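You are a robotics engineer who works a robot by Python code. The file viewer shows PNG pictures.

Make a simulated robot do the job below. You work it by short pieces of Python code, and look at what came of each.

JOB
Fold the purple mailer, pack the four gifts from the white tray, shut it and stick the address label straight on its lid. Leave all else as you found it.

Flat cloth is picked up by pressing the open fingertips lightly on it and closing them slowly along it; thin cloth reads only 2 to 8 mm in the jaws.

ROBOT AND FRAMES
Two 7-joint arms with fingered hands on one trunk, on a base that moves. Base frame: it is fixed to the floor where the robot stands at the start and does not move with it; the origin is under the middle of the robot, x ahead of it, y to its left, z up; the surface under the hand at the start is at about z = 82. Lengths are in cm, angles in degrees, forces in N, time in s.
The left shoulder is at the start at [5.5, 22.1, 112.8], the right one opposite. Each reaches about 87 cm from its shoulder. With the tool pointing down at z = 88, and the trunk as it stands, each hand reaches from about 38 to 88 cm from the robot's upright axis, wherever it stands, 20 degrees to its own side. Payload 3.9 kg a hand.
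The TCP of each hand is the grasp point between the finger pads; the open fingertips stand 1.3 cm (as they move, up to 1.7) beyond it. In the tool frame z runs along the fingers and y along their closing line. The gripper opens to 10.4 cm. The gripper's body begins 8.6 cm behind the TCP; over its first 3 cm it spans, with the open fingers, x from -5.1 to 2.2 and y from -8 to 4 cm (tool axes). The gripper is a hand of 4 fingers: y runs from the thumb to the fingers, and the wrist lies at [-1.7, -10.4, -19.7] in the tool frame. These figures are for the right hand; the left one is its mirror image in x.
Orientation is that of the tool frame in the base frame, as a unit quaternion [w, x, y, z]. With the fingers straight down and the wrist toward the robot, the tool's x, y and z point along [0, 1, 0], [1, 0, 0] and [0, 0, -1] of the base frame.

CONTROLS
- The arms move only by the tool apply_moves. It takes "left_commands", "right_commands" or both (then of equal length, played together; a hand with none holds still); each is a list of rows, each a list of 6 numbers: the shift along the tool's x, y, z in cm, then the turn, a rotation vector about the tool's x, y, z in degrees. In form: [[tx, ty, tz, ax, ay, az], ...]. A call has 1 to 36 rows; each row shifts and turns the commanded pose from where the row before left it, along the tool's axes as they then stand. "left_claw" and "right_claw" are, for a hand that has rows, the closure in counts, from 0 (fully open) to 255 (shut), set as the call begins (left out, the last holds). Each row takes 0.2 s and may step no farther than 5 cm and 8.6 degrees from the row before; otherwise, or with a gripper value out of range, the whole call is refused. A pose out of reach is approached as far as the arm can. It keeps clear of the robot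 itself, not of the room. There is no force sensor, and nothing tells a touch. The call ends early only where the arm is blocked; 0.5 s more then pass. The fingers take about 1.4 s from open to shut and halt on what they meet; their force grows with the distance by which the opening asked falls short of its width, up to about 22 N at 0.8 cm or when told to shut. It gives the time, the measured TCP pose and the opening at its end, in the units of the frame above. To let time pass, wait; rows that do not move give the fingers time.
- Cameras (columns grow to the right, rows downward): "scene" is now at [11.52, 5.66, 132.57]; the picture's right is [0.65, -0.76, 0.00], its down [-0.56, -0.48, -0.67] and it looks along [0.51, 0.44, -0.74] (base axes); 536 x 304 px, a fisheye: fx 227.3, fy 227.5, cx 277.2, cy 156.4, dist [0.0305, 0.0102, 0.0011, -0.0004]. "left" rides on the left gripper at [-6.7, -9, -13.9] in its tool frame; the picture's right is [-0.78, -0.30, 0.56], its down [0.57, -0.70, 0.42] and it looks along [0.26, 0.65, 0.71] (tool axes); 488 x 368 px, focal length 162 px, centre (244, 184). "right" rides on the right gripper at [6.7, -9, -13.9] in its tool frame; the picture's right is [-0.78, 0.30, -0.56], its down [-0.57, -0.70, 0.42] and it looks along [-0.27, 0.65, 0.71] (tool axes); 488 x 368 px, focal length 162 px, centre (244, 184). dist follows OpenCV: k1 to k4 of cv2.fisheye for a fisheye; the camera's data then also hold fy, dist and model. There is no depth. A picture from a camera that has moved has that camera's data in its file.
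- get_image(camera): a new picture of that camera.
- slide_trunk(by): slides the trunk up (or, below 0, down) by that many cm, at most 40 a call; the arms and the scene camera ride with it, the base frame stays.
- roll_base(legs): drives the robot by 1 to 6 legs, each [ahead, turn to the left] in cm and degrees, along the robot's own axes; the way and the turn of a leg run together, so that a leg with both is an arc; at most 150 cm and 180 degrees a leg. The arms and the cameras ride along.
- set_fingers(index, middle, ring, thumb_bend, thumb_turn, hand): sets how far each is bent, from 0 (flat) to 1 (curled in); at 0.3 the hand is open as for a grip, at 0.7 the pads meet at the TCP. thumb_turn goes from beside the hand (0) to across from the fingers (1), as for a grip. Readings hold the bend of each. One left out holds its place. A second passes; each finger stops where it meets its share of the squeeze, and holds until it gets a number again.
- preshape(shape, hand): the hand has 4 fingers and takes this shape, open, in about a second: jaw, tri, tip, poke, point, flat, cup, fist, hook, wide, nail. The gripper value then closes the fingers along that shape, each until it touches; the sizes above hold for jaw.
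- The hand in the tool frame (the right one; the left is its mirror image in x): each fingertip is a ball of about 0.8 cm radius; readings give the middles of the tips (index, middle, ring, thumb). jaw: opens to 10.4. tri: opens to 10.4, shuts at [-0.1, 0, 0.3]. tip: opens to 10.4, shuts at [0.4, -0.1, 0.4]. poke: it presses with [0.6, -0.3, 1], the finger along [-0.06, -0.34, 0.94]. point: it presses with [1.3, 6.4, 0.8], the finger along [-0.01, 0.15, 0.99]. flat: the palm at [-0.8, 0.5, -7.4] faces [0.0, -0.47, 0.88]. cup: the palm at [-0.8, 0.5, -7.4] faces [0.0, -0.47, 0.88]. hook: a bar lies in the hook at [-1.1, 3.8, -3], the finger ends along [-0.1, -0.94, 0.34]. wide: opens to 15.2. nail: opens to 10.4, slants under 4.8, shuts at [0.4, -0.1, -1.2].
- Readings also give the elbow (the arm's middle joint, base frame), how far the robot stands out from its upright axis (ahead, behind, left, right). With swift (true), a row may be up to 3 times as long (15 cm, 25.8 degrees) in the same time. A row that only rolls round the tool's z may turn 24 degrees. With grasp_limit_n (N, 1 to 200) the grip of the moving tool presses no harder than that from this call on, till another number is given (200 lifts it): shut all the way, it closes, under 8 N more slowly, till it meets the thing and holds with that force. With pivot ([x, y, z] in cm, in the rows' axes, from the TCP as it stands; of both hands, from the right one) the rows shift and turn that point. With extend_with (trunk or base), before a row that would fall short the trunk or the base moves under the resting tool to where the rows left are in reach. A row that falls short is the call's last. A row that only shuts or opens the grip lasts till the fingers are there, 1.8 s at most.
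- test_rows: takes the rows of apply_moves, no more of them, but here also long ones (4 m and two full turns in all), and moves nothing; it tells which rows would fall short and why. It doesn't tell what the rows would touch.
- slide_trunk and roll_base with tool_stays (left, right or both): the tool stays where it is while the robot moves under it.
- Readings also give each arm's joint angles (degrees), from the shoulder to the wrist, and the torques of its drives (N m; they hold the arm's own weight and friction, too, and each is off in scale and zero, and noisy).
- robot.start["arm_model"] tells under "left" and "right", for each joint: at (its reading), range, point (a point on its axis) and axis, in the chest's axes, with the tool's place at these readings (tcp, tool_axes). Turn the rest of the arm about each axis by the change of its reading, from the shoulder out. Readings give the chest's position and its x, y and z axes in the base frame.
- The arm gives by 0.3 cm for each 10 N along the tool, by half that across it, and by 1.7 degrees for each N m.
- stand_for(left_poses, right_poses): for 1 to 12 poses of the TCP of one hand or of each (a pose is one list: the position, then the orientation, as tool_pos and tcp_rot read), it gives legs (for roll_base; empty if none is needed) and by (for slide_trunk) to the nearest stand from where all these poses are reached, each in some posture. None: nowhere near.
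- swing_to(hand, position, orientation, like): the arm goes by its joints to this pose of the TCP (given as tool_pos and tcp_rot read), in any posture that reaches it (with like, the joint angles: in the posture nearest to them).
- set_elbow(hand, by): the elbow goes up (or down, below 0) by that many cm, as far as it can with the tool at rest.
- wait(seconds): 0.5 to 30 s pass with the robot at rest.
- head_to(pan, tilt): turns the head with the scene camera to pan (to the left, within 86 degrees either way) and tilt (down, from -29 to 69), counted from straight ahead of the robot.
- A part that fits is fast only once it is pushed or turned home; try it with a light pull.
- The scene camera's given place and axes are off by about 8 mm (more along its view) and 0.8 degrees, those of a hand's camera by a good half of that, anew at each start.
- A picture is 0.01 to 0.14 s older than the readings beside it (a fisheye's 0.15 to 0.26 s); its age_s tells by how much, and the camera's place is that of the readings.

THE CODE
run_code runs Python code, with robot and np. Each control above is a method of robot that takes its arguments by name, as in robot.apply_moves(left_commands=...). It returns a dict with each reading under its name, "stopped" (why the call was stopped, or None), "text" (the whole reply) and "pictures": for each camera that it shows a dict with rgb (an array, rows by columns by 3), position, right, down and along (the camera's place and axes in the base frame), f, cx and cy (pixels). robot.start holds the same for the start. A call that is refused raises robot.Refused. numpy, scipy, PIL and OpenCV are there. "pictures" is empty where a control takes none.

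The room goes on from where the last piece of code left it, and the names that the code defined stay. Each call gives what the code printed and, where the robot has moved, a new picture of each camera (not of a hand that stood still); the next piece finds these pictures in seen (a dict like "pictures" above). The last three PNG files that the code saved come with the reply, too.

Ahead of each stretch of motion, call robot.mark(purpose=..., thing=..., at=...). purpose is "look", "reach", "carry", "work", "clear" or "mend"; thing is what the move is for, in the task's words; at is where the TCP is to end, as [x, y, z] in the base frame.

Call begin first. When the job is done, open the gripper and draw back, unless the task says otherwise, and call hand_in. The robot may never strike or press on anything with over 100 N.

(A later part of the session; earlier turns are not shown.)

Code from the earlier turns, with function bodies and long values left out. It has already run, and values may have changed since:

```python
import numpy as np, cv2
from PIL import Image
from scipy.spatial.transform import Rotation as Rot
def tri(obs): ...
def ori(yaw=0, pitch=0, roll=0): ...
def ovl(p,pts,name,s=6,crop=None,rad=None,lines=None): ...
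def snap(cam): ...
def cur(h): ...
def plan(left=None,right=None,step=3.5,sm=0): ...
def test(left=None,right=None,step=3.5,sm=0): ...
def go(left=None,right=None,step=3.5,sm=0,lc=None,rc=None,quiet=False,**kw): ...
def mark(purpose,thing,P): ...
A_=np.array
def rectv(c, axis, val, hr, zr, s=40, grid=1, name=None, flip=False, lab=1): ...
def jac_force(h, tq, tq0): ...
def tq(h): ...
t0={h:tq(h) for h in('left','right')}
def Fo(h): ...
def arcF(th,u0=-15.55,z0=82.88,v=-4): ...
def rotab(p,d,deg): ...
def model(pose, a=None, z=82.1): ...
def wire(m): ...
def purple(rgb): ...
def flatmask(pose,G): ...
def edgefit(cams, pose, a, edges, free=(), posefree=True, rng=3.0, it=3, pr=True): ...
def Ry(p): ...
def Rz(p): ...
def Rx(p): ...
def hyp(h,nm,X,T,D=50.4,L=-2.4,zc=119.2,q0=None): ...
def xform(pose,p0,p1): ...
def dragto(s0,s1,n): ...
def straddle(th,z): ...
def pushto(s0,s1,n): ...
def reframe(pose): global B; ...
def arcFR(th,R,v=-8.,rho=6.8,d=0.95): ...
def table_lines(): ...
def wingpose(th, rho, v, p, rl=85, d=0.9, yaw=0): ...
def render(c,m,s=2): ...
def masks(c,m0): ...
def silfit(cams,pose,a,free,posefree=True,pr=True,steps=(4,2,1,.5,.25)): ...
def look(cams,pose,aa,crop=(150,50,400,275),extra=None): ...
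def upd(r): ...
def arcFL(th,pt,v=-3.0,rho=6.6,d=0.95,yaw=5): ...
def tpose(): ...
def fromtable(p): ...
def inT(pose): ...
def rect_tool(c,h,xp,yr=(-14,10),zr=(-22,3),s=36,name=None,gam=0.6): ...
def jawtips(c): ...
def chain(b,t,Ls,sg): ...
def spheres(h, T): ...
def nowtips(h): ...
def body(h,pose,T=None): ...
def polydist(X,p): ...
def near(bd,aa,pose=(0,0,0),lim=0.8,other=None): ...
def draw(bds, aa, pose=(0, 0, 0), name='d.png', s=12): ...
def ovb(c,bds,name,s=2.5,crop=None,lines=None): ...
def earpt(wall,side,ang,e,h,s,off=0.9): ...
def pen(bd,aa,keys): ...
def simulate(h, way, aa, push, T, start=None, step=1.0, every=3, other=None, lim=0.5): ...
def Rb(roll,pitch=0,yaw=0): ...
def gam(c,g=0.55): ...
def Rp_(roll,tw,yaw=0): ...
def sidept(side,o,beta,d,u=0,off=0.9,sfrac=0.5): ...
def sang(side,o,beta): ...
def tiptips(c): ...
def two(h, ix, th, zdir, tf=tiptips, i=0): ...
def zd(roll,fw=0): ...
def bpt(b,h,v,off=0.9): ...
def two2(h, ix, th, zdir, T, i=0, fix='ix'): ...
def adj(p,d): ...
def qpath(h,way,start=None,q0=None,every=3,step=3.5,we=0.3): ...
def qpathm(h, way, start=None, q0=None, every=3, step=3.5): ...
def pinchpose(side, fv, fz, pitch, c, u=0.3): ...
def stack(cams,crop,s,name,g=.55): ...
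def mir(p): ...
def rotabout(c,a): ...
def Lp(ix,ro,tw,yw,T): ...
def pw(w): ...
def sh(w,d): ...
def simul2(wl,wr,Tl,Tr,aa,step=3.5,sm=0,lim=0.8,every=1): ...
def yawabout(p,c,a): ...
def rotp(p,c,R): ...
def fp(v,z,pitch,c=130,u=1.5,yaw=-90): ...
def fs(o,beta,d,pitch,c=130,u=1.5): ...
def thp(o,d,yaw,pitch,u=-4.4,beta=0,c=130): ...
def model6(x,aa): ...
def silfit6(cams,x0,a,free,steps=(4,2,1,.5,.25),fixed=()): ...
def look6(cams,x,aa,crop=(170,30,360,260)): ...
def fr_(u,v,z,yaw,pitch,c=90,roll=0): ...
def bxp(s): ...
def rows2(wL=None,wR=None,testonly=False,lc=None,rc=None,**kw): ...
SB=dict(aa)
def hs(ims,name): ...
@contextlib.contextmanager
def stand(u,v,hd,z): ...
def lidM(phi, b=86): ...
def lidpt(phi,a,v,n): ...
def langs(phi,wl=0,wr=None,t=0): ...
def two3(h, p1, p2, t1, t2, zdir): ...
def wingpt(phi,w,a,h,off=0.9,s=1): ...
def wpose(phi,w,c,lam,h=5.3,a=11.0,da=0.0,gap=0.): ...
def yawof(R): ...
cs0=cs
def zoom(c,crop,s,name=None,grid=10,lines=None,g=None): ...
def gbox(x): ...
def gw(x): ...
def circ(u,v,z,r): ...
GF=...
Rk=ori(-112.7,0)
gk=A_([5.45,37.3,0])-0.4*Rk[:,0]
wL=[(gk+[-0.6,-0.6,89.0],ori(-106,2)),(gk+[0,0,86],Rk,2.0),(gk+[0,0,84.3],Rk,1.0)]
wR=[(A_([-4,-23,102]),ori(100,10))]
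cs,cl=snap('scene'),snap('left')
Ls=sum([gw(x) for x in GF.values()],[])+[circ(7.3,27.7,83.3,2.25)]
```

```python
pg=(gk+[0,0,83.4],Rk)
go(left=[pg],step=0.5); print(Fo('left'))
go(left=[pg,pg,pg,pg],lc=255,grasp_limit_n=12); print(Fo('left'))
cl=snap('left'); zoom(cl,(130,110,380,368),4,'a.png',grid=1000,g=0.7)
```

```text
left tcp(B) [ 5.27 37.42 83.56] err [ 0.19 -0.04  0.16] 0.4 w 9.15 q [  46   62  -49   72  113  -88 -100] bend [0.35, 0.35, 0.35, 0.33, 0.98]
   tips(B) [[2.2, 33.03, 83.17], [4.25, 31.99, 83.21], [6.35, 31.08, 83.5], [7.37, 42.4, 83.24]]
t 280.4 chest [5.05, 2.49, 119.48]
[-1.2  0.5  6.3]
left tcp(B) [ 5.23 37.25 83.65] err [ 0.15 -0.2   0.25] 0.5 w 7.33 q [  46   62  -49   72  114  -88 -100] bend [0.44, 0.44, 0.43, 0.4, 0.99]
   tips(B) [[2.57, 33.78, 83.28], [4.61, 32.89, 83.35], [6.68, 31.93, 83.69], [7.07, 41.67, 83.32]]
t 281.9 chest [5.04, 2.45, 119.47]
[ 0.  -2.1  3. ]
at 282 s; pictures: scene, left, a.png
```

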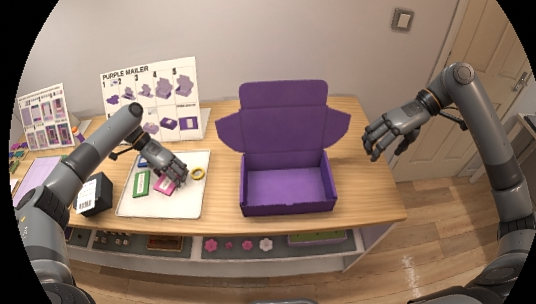

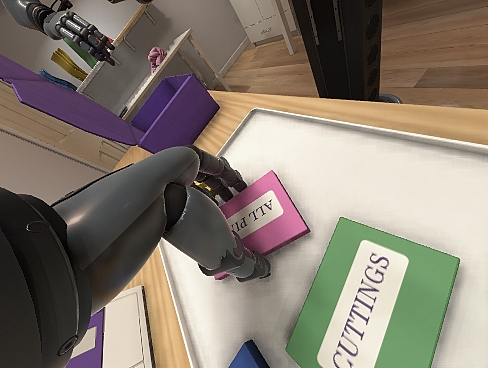

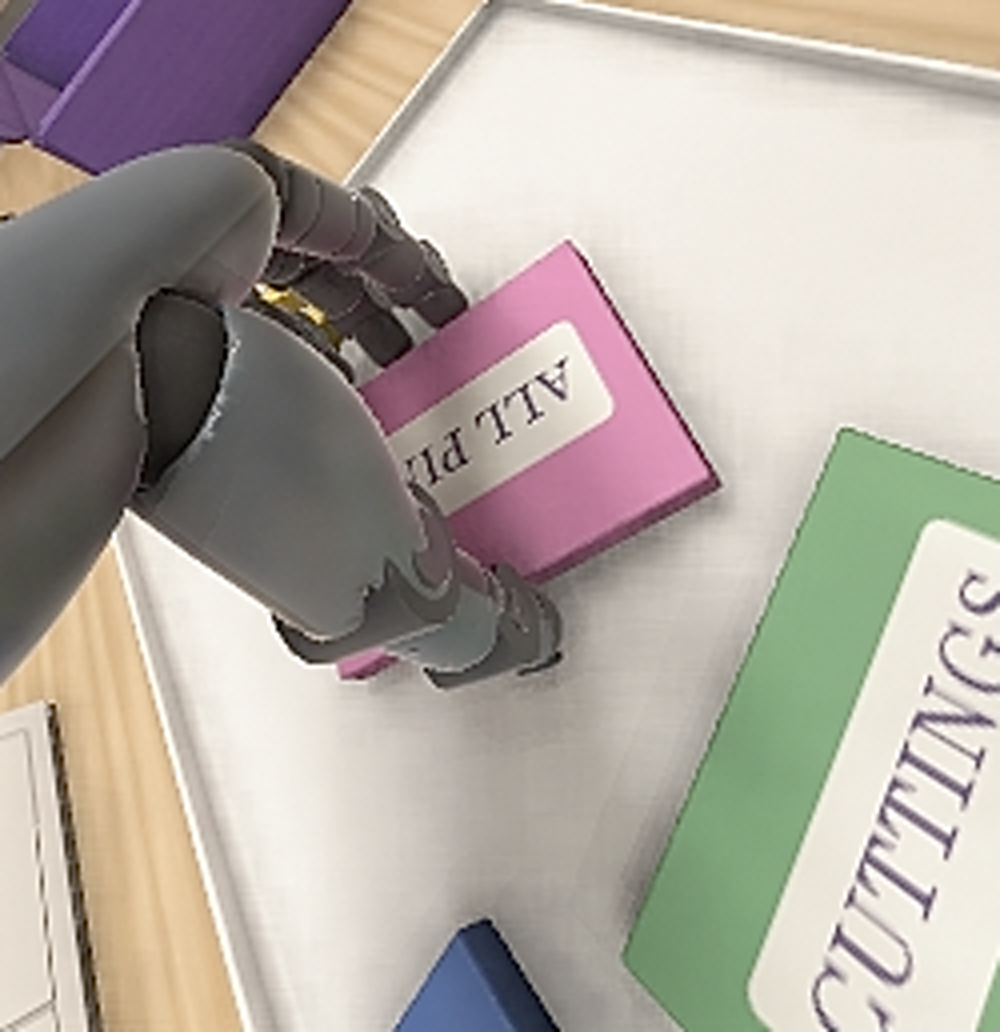

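```python
put=A_([0.3,-3.0,0]); R90=ori(-90,0)
mark('carry','pink gift',put+[0,0,83.6])
go(left=[(gk+[0,0,85.0],Rk,0.8),(gk+[-0.8,-1.0,88.5],ori(-109,0),2.0)],sm=1)
cl=snap('left'); zoom(cl,(130,110,380,368),4,'a.png',grid=1000,g=0.7)
wL=[(A_([1.5,29,93.0]),ori(-96,0)),(A_([0.3,18,93.8]),R90),(A_([0.3,2,93.5]),R90),(put+[0,0,90.5],R90),(put+[0,0,85.5],R90,2.0),(put+[0,0,83.6],R90,0.8)]
simulate('left',wL,SB,{},75,every=4,lim=1.5); qpathm('left',wL); test(left=wL,sm=1)
```

```text
left tcp(B) [ 4.42 36.32 88.5 ] err [ 0.14 -0.14  0.  ] 0.3 w 7.0 q [ 45  69 -46  83 116 -86 -91] bend [0.45, 0.44, 0.44, 0.42, 0.99]
   tips(B) [[2.14, 32.85, 88.12], [4.14, 32.09, 88.08], [6.19, 31.24, 88.47], [5.97, 40.65, 88.22]]
t 283.3 chest [5.09, 2.52, 119.47]
0 [ 4.  35.7 89. ] {} {}
4 [ 2.9 32.7 90.8] {} {}
8 [ 1.8 29.7 92.6] {} {}
12 [ 1.2 26.2 93.2] {} {}
16 [ 0.8 22.6 93.5] {} {}
20 [ 0.4 18.9 93.7] {} {}
24 [ 0.3 15.2 93.7] {} {}
28 [ 0.3 11.4 93.7] {} {}
32 [ 0.3  7.6 93.6] {} {}
36 [ 0.3  3.9 93.5] {} {}
40 [ 0.3  0.3 92.5] {} {}
44 [ 0.3 -3.  90.5] {} {}
48 [ 0.3 -3.  84.9] {} {'base': (1.5, 'mid3')}
50 [ 0.3 -3.  83.6] {} {'base': (0.2, 'mid3'), 'table': (0.4, 'mid3')}
   0 [ 43  72 -45  91 118 -82 -83] 0.0
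   3 [ 43  77 -44 109 116 -69 -61] 0.0
   6 [ 47  72 -48 117 106 -62 -43] 0.0
   9 [ 54  59 -55 116  94 -61 -29] 0.0
   12 [ 59  45 -61 110  84 -59 -20] 0.0
   15 [ 57  39 -66 105  79 -55 -20] 0.0
   18 [ 55  37 -68 102  78 -52 -22] 0.0
   19 [ 55  37 -68 101  78 -52 -23] 0.0
20 rows: every row is in reach
left fingertips at the last pose, as now bent (base frame): [[53.5, 13.3, 83.2], [55.4, 14.1, 83.2], [57.5, 14.9, 83.6], [50.8, 21.5, 83.3]]
at 283 s; pictures: scene, left, a.png
```

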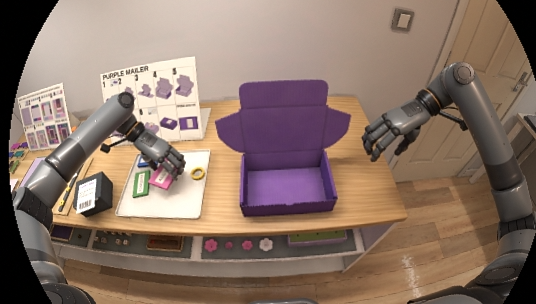

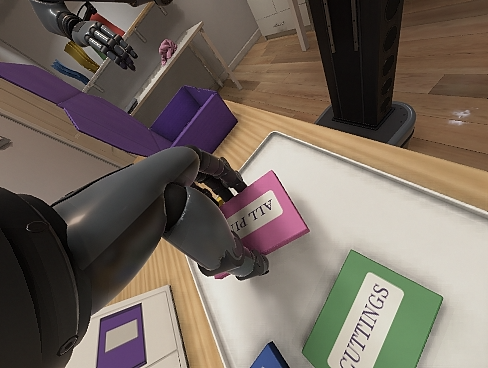

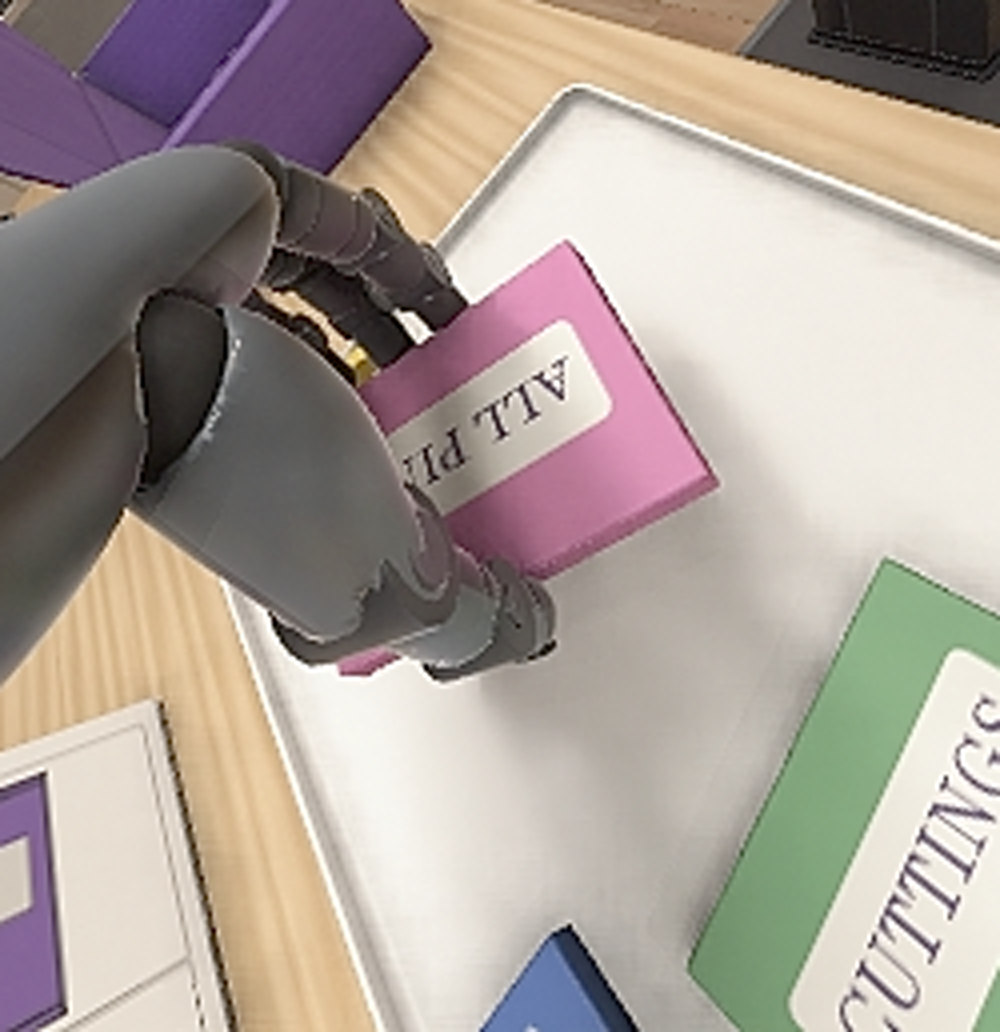

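```python
wL[-1]=(put+[0,0,83.45],R90,0.8)
go(left=wL,sm=1)
mark('clear','pink gift',put+[0,0,93])
c0=cur('left')
go(left=[c0,c0],lc=45)
cs,cl=snap('scene'),snap('left')
zoom(cl,(130,110,380,368),4,'a.png',grid=1000,g=0.7); zoom(cs,(112,142,218,222),10,'b.png',lines=Ls,grid=1000)
```

```text
left tcp(B) [ 0.32 -3.12 83.62] err [ 0.02 -0.12  0.17] 0.2 w 6.86 q [ 56  37 -69 101  78 -51 -23] bend [0.45, 0.45, 0.44, 0.43, 0.99]
   tips(B) [[-0.7, -7.14, 83.27], [1.44, -7.21, 83.23], [3.66, -7.34, 83.6], [0.37, 1.48, 83.31]]
t 287.7 chest [5.09, 2.56, 119.5]
left tcp(B) [ 0.33 -3.11 83.64] err [ 0.03 -0.11  0.19] 0.4 w 8.58 q [ 56  37 -69 101  78 -51 -23] bend [0.37, 0.35, 0.37, 0.38, 0.98]
   tips(B) [[-0.71, -8.15, 83.31], [1.4, -8.54, 83.26], [3.72, -8.09, 83.7], [0.36, 2.16, 83.31]]
t 289.4 chest [5.09, 2.57, 119.5]
at 289 s; pictures: scene, left, a.png, b.png
```

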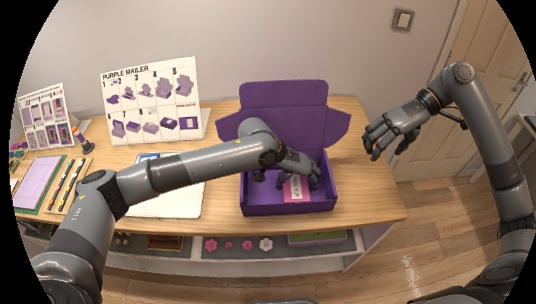

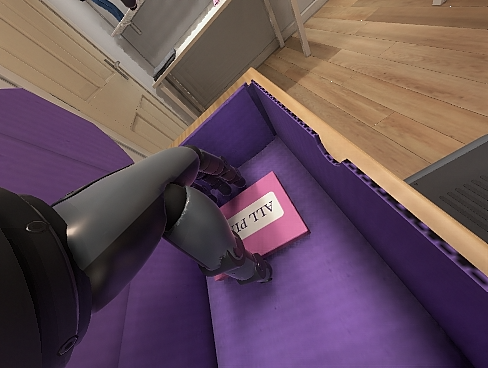

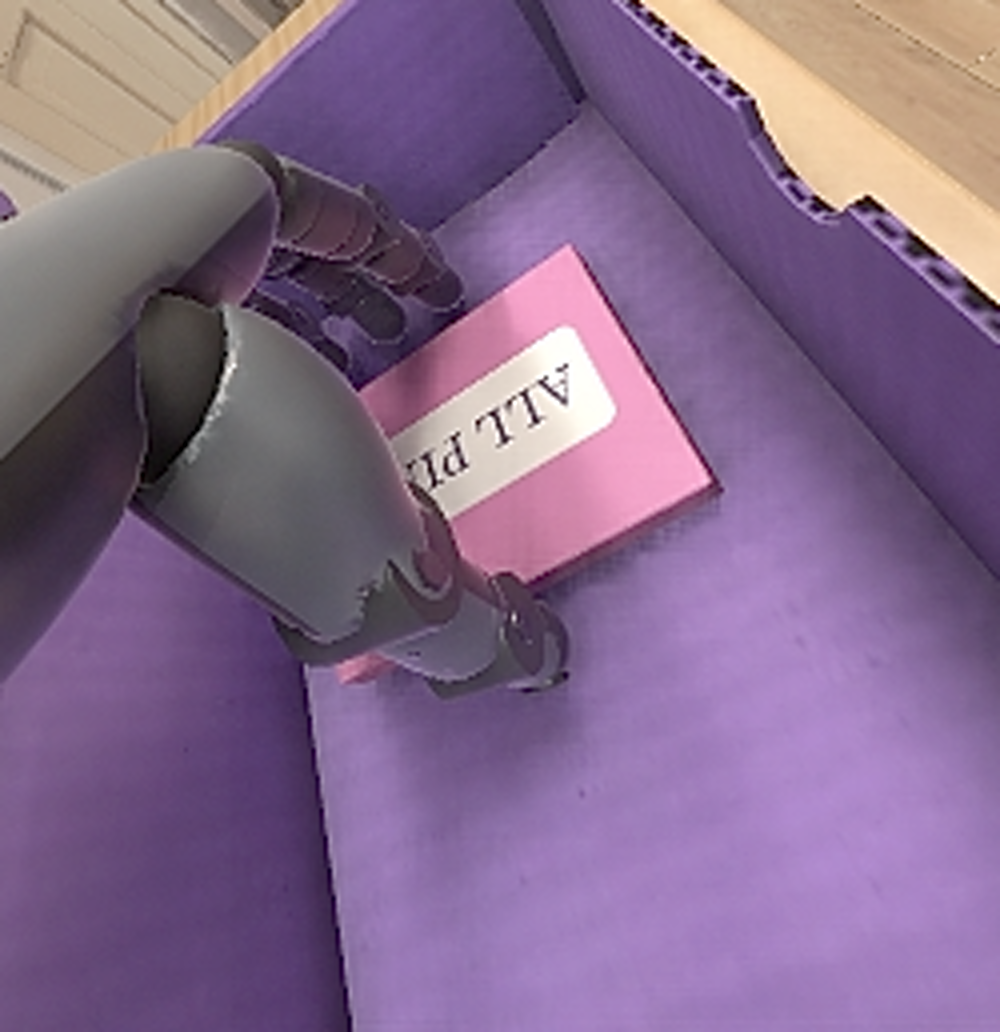

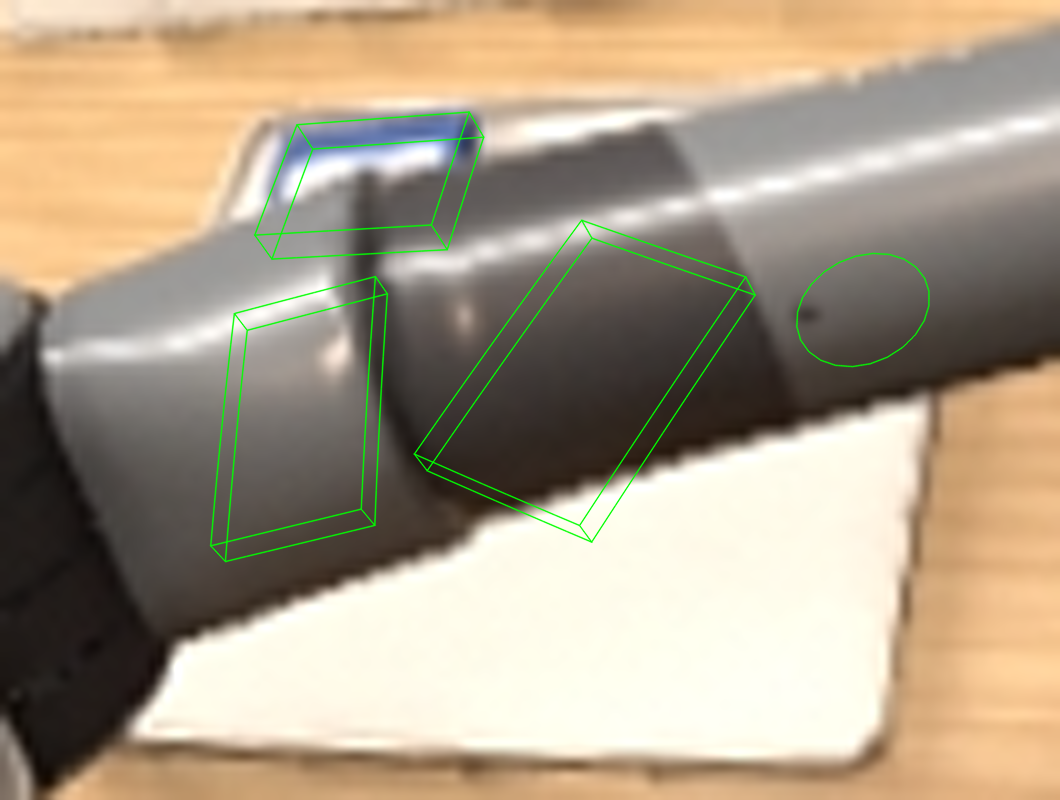

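```python
Rg=ori(-76.4,0); gg=A_([4.15,48.0,0])-0.4*Rg[:,0]
wL=[(put+[0,0,86],R90,2.0),(put+[0,1.0,91.5],R90),(A_([0.3,8,94]),R90),(A_([1.0,28,93.8]),ori(-84,0)),(gg+[0,-2.5,91],Rg),(gg+[0,0,86.5],Rg,2.5),(gg+[0,0,84.3],Rg,1.0)]
simulate('left',wL,SB,{},60,every=3,lim=0.8) if 0 else None
print([near(body('left',p,60),SB,lim=1.0) for p in plan(wL,None,4.0,1)[0]['left']][:10])
qpathm('left',wL,every=5); test(left=wL,sm=1,step=4.0)
mark('reach','green gift',gg+[0,0,83.6])
go(left=wL,sm=1,lc=60,step=4.0)
t0['left']=tq('left')
cs,cl=snap('scene'),snap('left')
zoom(cl,(130,110,380,368),4,'a.png',lines=Ls,grid=1000,g=0.7); zoom(cs,(70,110,350,230),5,'b.png',lines=Ls,grid=1000)
```

```text
[{}, {}, {}, {}, {}, {}, {}, {}, {}, {}]
   0 [ 57  38 -69 102  79 -52 -22] 0.0
   5 [ 57  53 -59 115  90 -59 -25] 0.0
   10 [ 45  76 -47 117 109 -60 -45] 0.0
   15 [ 37  86 -42 102 122 -65 -66] 0.0
   20 [ 35  81 -42  81 124 -71 -80] 0.0
   24 [ 34  77 -43  76 122 -70 -84] 0.0
24 rows: every row is in reach
left fingertips at the last pose, as now bent (base frame): [[36.5, 60.3, 83.9], [38.5, 61.4, 83.9], [40.0, 63.1, 84.3], [31.0, 68.9, 84.0]]
left tcp(B) [ 3.9  47.85 84.32] err [ 0.13 -0.05  0.02] 0.2 w 7.8 q [ 34  77 -44  76 123 -70 -84] bend [0.39, 0.39, 0.39, 0.41, 0.98]
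   tips(B) [[3.89, 43.05, 83.97], [6.02, 43.41, 83.88], [8.32, 44.0, 84.38], [2.67, 52.61, 84.0]]
t 294.6 chest [5.02, 2.55, 119.11]
at 295 s; pictures: scene, left, a.png, b.png
```

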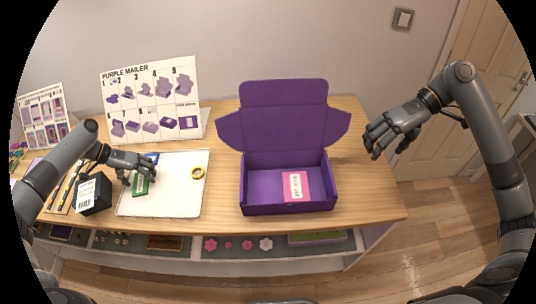

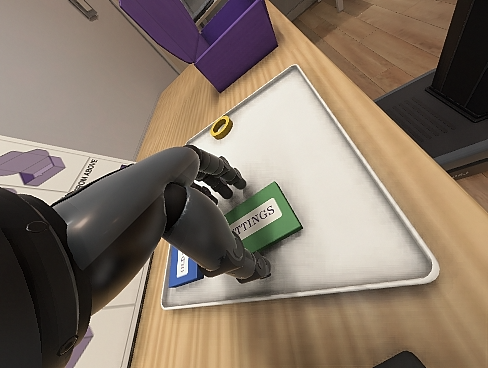

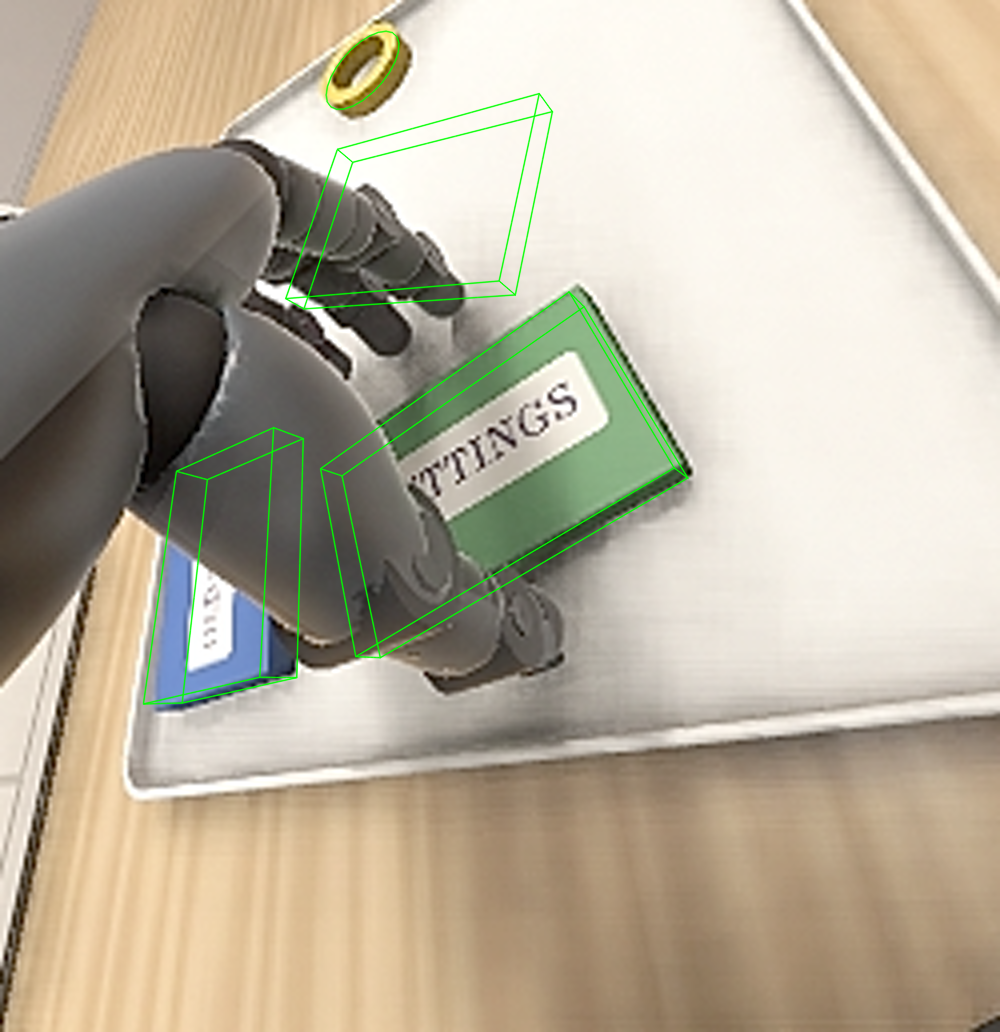

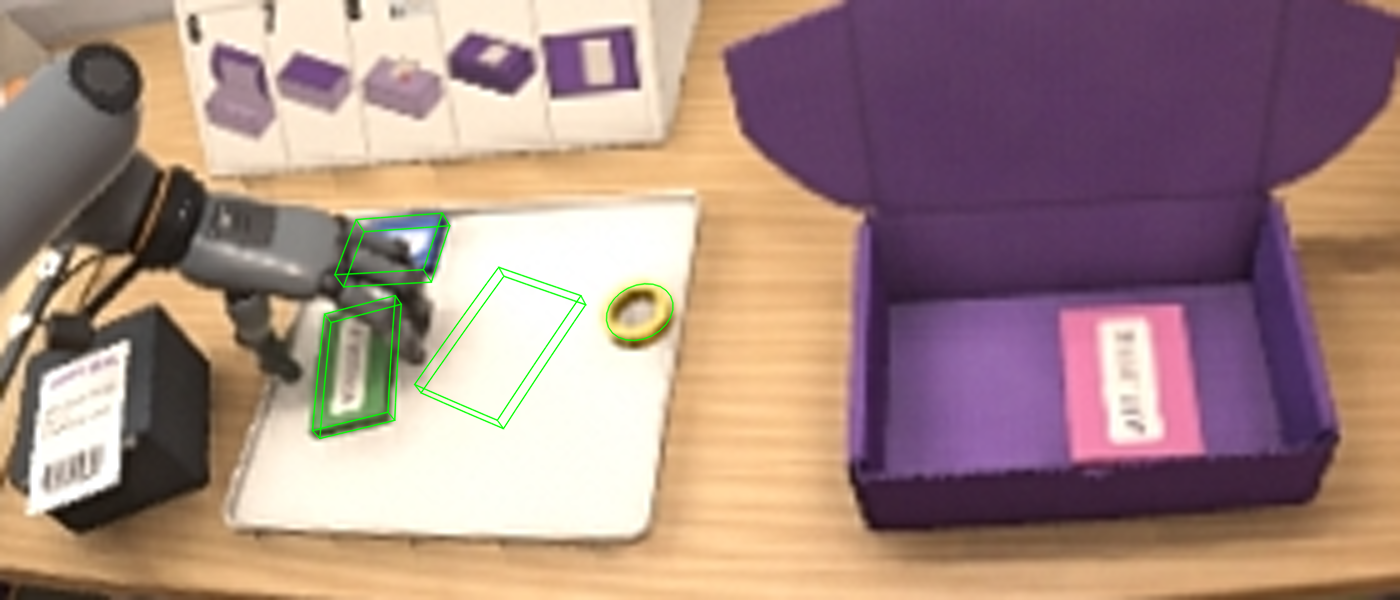

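```python
pg=(gg+[0,0,83.4],Rg)
go(left=[pg],step=0.5,quiet=True)
go(left=[pg,pg,pg,pg],lc=255,grasp_limit_n=12)
mark('carry','green gift',put+[0,0,84.4])
go(left=[(gg+[0,0,85.0],Rg,0.8),(gg+[-0.5,-1.5,88.5],ori(-77,0),2.0)],sm=1)
cl=snap('left'); zoom(cl,(130,110,380,368),4,'a.png',lines=Ls,grid=1000,g=0.7)
wL=[(A_([1.5,37,92.5]),ori(-82,0)),(A_([0.3,18,93.8]),R90),(A_([0.3,2,93.5]),R90),(put+[0,0,90.5],R90),(put+[0,0,86.2],R90,2.0),(put+[0,0,84.3],R90,0.8)]
test(left=wL,sm=1)
```

```text
left tcp(B) [ 3.91 47.71 83.59] err [ 0.15 -0.19  0.19] 0.3 w 5.65 q [ 34  76 -44  75 122 -70 -84] bend [0.49, 0.51, 0.5, 0.47, 1.0]
   tips(B) [[3.8, 44.23, 83.16], [5.76, 44.79, 83.15], [7.85, 45.15, 83.61], [2.98, 51.51, 83.33]]
t 296.9 chest [5.16, 2.53, 118.98]
left tcp(B) [ 3.34 46.28 88.48] err [ 0.07 -0.12 -0.02] 0.1 w 5.18 q [ 35  83 -42  83 125 -70 -80] bend [0.51, 0.51, 0.51, 0.5, 1.0]
   tips(B) [[3.04, 42.9, 88.13], [5.16, 43.35, 88.03], [7.2, 43.81, 88.46], [2.53, 49.75, 88.16]]
t 298.2 chest [5.16, 2.58, 119.63]
22 rows: every row is in reach
left fingertips at the last pose, as now bent (base frame): [[53.2, 14.0, 83.9], [55.1, 14.8, 83.9], [57.0, 15.7, 84.3], [51.2, 20.6, 84.0]]
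at 298 s; pictures: scene, left, a.png
```

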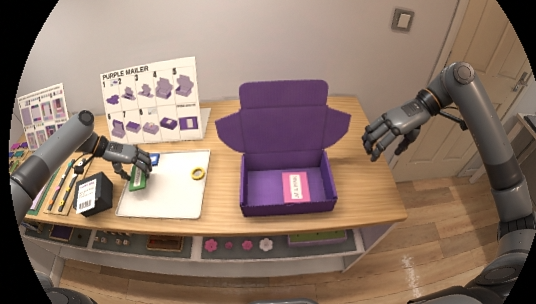

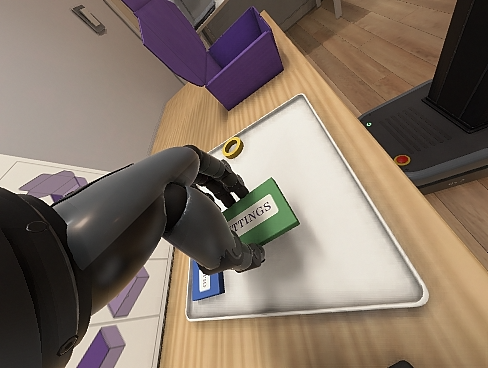

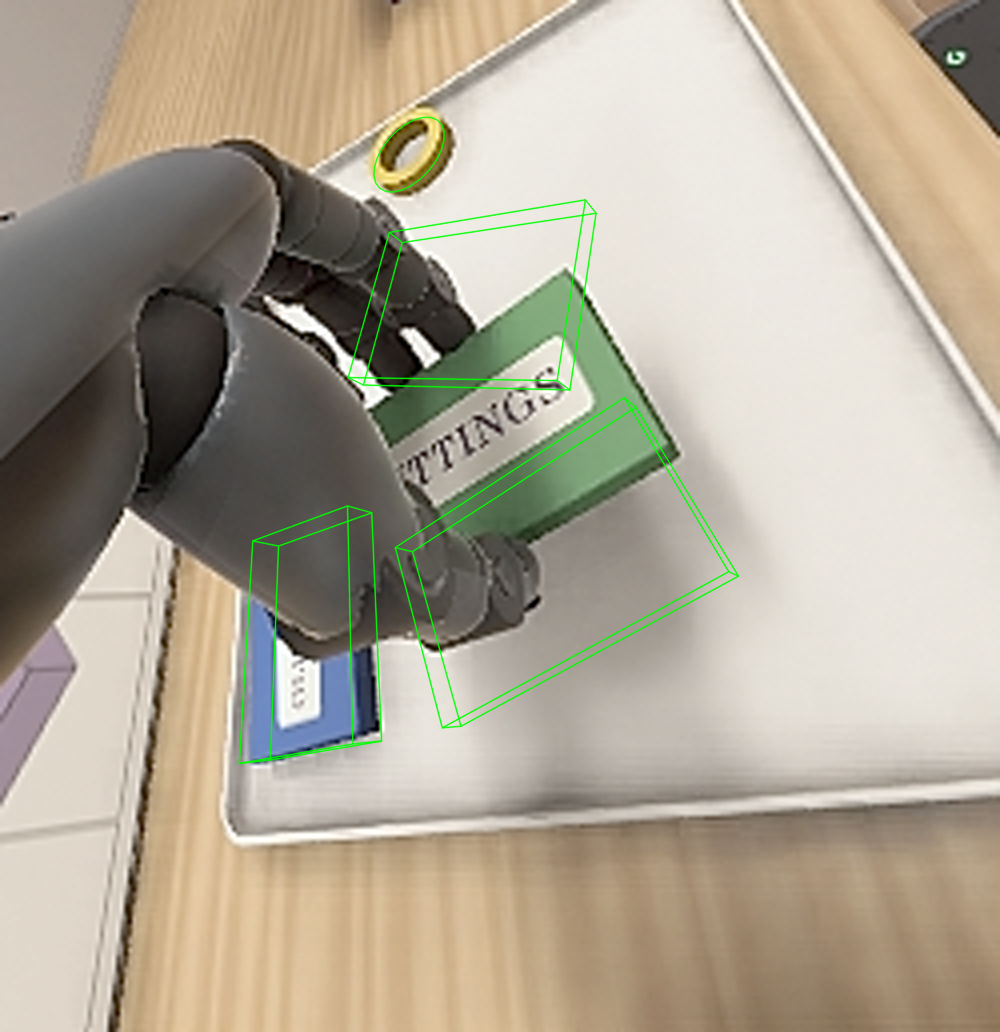

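```python
wL[-1]=(put+[0,0,84.25],R90,0.8)
go(left=wL,sm=1)
mark('clear','green gift',put+[0,0,93])
c0=cur('left')
go(left=[c0,c0],lc=80)
cs,cl=snap('scene'),snap('left')
zoom(cl,(130,110,380,368),3,'a.png',grid=1000,g=0.7)
# blue grasp candidates
for lean in (12,20,28):
    Rb=Rot.from_euler('y',-lean,degrees=True).as_matrix()@ori(-90,0); gb=A_([13.6,48.3,83.75])
    print(lean,(jawtips(30)*[-1,1,1]@Rb.T+gb).round(1).tolist())
    qpathm('left',[(put+[0,1.0,91.5],R90),(A_([0.3,8,94]),R90),(A_([3.0,28,93.8]),R90),(gb+[-2,-2,7],Rb),(gb,Rb)],every=50)
```

```text
left tcp(B) [ 0.33 -3.13 84.55] err [ 0.03 -0.13  0.3 ] 0.5 w 5.14 q [ 57  38 -69 102  78 -51 -21] bend [0.51, 0.51, 0.51, 0.51, 1.0]
   tips(B) [[-0.7, -6.37, 84.2], [1.46, -6.4, 84.11], [3.55, -6.4, 84.55], [0.32, 0.61, 84.28]]
t 303.0 chest [5.01, 2.48, 119.42]
left tcp(B) [ 0.36 -3.12 84.19] err [ 0.06 -0.12 -0.06] 0.3 w 7.09 q [ 57  38 -70 102  78 -51 -21] bend [0.43, 0.42, 0.43, 0.43, 0.99]
   tips(B) [[-0.71, -7.38, 83.82], [1.54, -7.5, 83.74], [3.7, -7.46, 84.24], [0.33, 1.52, 83.89]]
t 304.7 chest [5.04, 2.56, 119.44]
12 [[12.5, 43.0, 83.2], [14.8, 42.9, 83.6], [17.0, 42.9, 84.5], [13.6, 53.7, 83.6]]
   0 [ 58  40 -68 105  80 -53 -21] 0.0
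   20 [  52   55  -43   39  112  -81 -110] 0.01
20 [[12.6, 43.0, 83.1], [14.8, 42.9, 83.8], [16.8, 42.9, 84.9], [13.6, 53.7, 83.6]]
   0 [ 58  40 -68 105  80 -53 -21] 0.0
   20 [  43   62  -40   54  116  -72 -111] 0.01
28 [[12.7, 43.0, 82.9], [14.8, 42.9, 83.9], [16.6, 42.9, 85.4], [13.7, 53.7, 83.6]]
   0 [ 58  40 -68 105  80 -53 -21] 0.0
   20 [  36   66  -37   63  120  -63 -116] 0.0
at 305 s; pictures: scene, left, a.png
```

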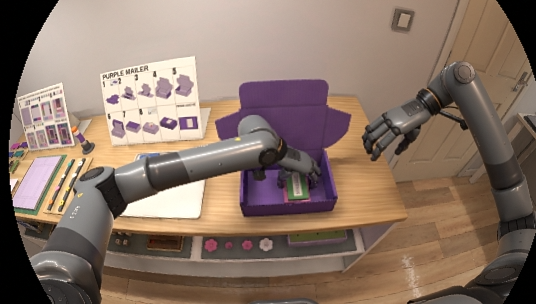

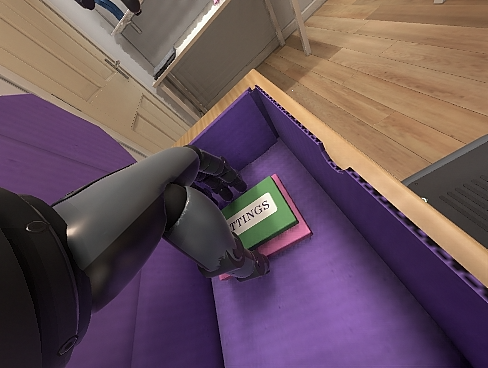

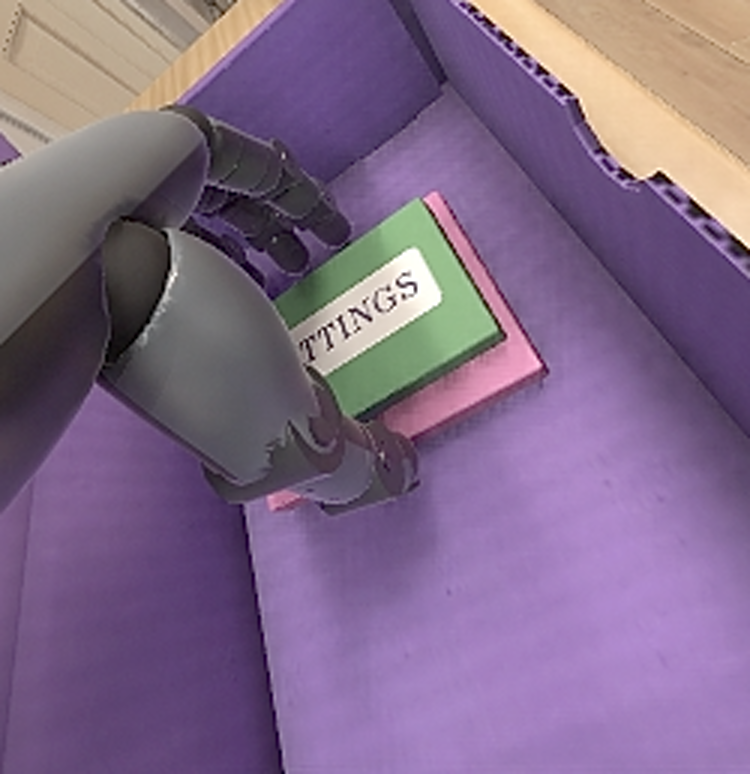

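```python
Rb=Rot.from_euler('y',-13,degrees=True).as_matrix()@ori(-90,0); gb=A_([13.7,48.15,0])
wL=[(put+[0,0,86.5],R90,2.0),(put+[0,1.0,91.5],R90),(A_([0.3,8,94]),R90),(A_([3.0,28,93.8]),Rot.from_euler('y',-6,degrees=True).as_matrix()@R90),(gb+[-2,-2.5,90.5],Rb),(gb+[0,0,87],Rb,2.5),(gb+[0,0,85.3],Rb,1.2)]
print([near(body('left',p,45),SB,lim=1.5) for p in plan(wL,None,4.0,1)[0]['left']])
test(left=wL,sm=1,step=4.0)
mark('reach','blue gift',gb+[0,0,83.7])
go(left=wL,sm=1,lc=45,step=4.0)
t0['left']=tq('left')
cs,cl=snap('scene'),snap('left')
zoom(cl,(130,110,380,368),4,'a.png',lines=Ls,grid=1000,g=0.7); zoom(cs,(112,132,218,222),10,'b.png',lines=Ls,grid=1000)
```

```text
[{}, {}, {}, {}, {}, {}, {}, {}, {}, {}, {}, {}, {}, {}, {}, {}, {}, {}, {}, {}, {}, {}]
22 rows: every row is in reach
left fingertips at the last pose, as now bent (base frame): [[44.1, 65.0, 84.6], [46.1, 65.8, 85.1], [47.9, 66.8, 86.0], [41.3, 73.5, 85.0]]
left tcp(B) [13.78 48.18 85.21] err [ 0.08  0.03 -0.09] 0.1 w 8.69 q [  50   57  -41   44  112  -81 -108] bend [0.37, 0.37, 0.37, 0.37, 0.98]
   tips(B) [[12.84, 43.05, 84.57], [15.0, 43.05, 85.04], [17.11, 43.08, 86.02], [13.85, 53.34, 84.85]]
t 310.1 chest [4.96, 2.68, 119.71]
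at 310 s; pictures: scene, left, a.png, b.png
```

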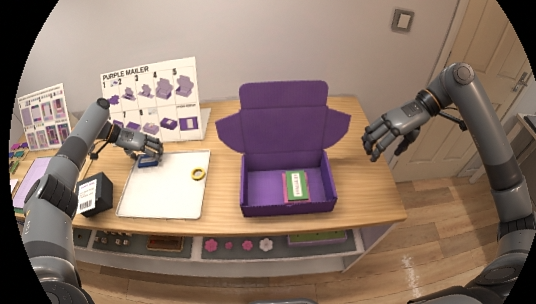

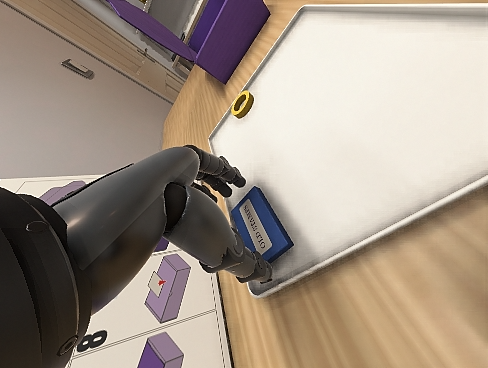

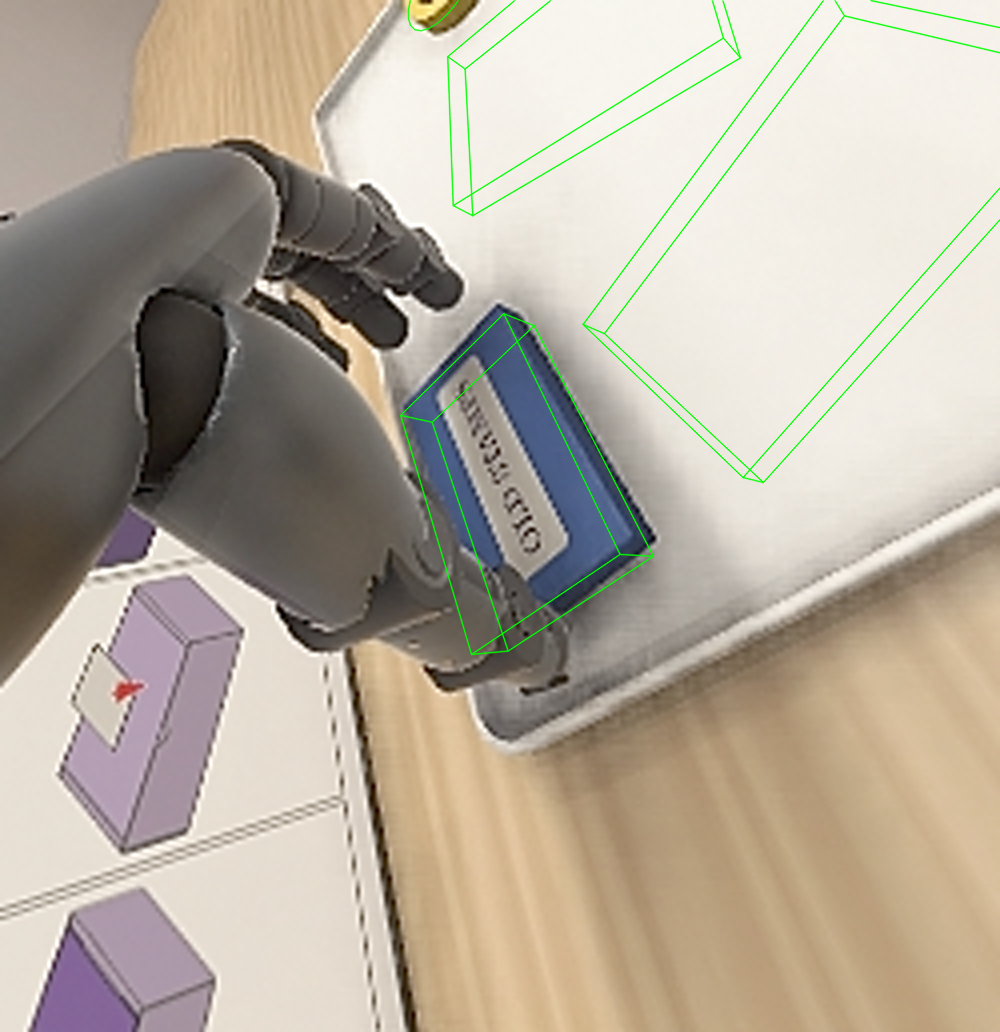

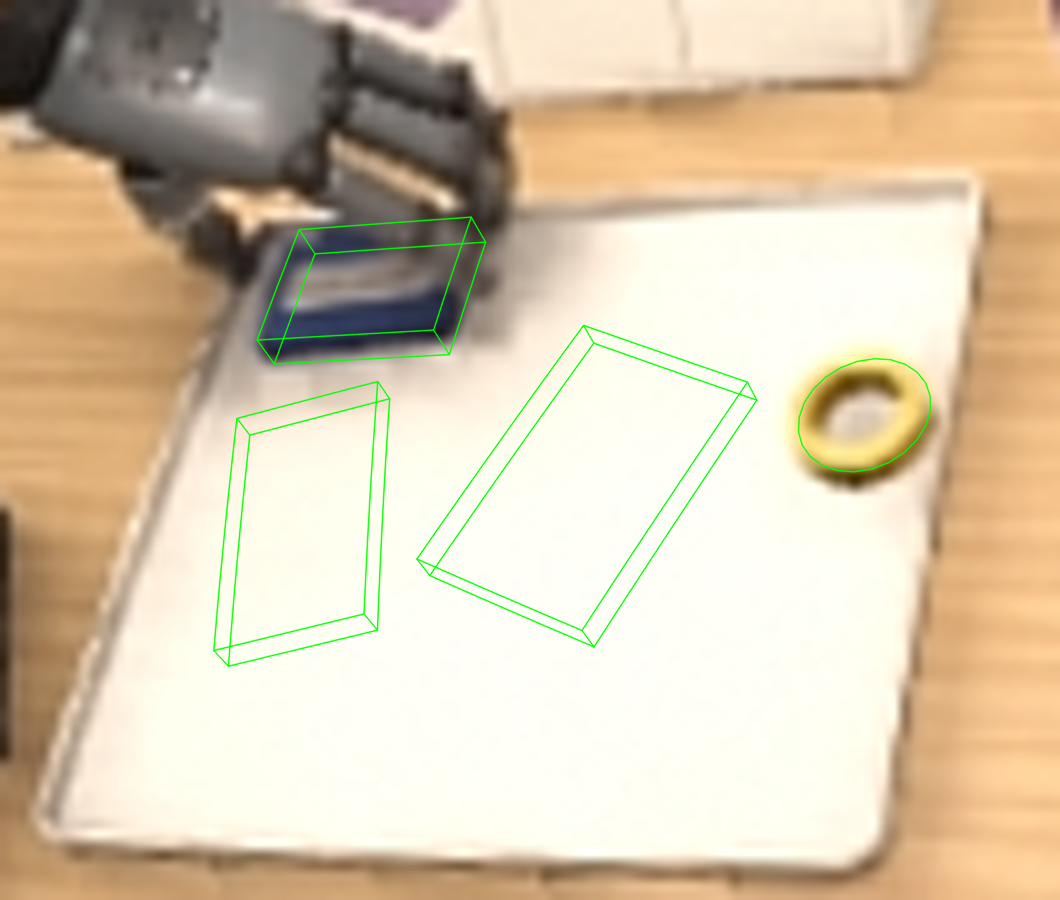

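```python
gb=A_([13.65,47.95,0]); pg=(gb+[0,0,83.8],Rb)
go(left=[pg],step=0.6); print(Fo('left'))
go(left=[pg,pg,pg,pg],lc=255,grasp_limit_n=12)
put2=A_([0.5,5.0,0]); Rb0=Rz(85)@Rb
mark('carry','blue gift',put2+[0,0,83.7])
go(left=[(gb+[0,0,85.3],Rb,0.8),(gb+[-1.0,-1.2,88.5],Rb,2.0)],sm=1)
cl=snap('left'); zoom(cl,(130,110,380,368),4,'a.png',lines=Ls,grid=1000,g=0.7)
wL=[(A_([6,37,93]),Rz(25)@Rb),(A_([0.8,19,94]),Rz(65)@Rb),(A_([0.5,7,93.5]),Rb0),(put2+[0,0,90.5],Rb0),(put2+[0,0,85.5],Rb0,2.0),(put2+[0,0,83.65],Rb0,0.8)]
print([near(body('left',p,60),SB,lim=1.2) for p in plan(wL,None,3.5,1)[0]['left']]); qpathm('left',wL,every=4)
test(left=wL,sm=1)
```

```text
left tcp(B) [13.74 48.02 83.88] err [0.09 0.07 0.08] 0.3 w 8.7 q [  50   55  -41   42  111  -80 -110] bend [0.37, 0.37, 0.37, 0.37, 0.98]
   tips(B) [[12.79, 42.88, 83.25], [14.94, 42.88, 83.72], [17.06, 42.91, 84.71], [13.82, 53.17, 83.51]]
t 311.1 chest [4.96, 2.67, 119.72]
[0.8 0.5 0.8]
left tcp(B) [13.73 47.89 83.87] err [ 0.08 -0.06  0.07] 0.3 w 7.77 q [  50   56  -41   42  111  -80 -110] bend [0.41, 0.42, 0.46, 0.39, 0.99]
   tips(B) [[12.76, 43.33, 83.33], [14.93, 43.44, 83.74], [16.97, 43.99, 84.66], [13.83, 52.56, 83.51]]
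t 312.4 chest [4.94, 2.65, 119.71]
left tcp(B) [12.71 46.7  88.49] err [ 0.06 -0.05 -0.01] 0.1 w 7.76 q [  45   64  -38   60  113  -79 -100] bend [0.41, 0.42, 0.46, 0.39, 0.99]
   tips(B) [[11.73, 42.15, 87.93], [13.9, 42.25, 88.34], [15.94, 42.8, 89.26], [12.81, 51.38, 88.15]]
t 313.8 chest [4.99, 2.7, 119.71]
[{}, {}, {}, {}, {}, {}, {}, {}, {}, {}, {}, {}, {}, {}, {}, {}, {}, {}, {'b': (1.2, 'mid2')}, {'b': (1.1, 'mid2')}, {'base': (0.7, 'ix3'), 'b': (1.1, 'mid2'), 'table': (0.9, 'ix3')}, {'base': (0.1, 'ix3'), 'b': (1.0, 'mid2'), 'table': (0.3, 'ix3')}]
   0 [ 39  72 -37  77 115 -69 -87] 0.01
   4 [ 28  92 -40 120  90 -38 -27] 0.01
   8 [ 28  73 -44 136  36 -64  36] 0.01
   12 [ 42  42 -60 128  19 -98  63] 0.0
   16 [ 45  32 -69 117  14 -99  71] 0.0
   20 [ 43  31 -73 112  10 -94  74] 0.0
   21 [ 42  31 -73 111  10 -93  74] 0.0
22 rows: every row is in reach
left fingertips at the last pose, as now bent (base frame): [[54.1, 25.2, 83.0], [53.3, 27.2, 83.5], [52.1, 29.0, 84.4], [45.1, 23.0, 83.3]]
at 314 s; pictures: scene, left, a.png
```

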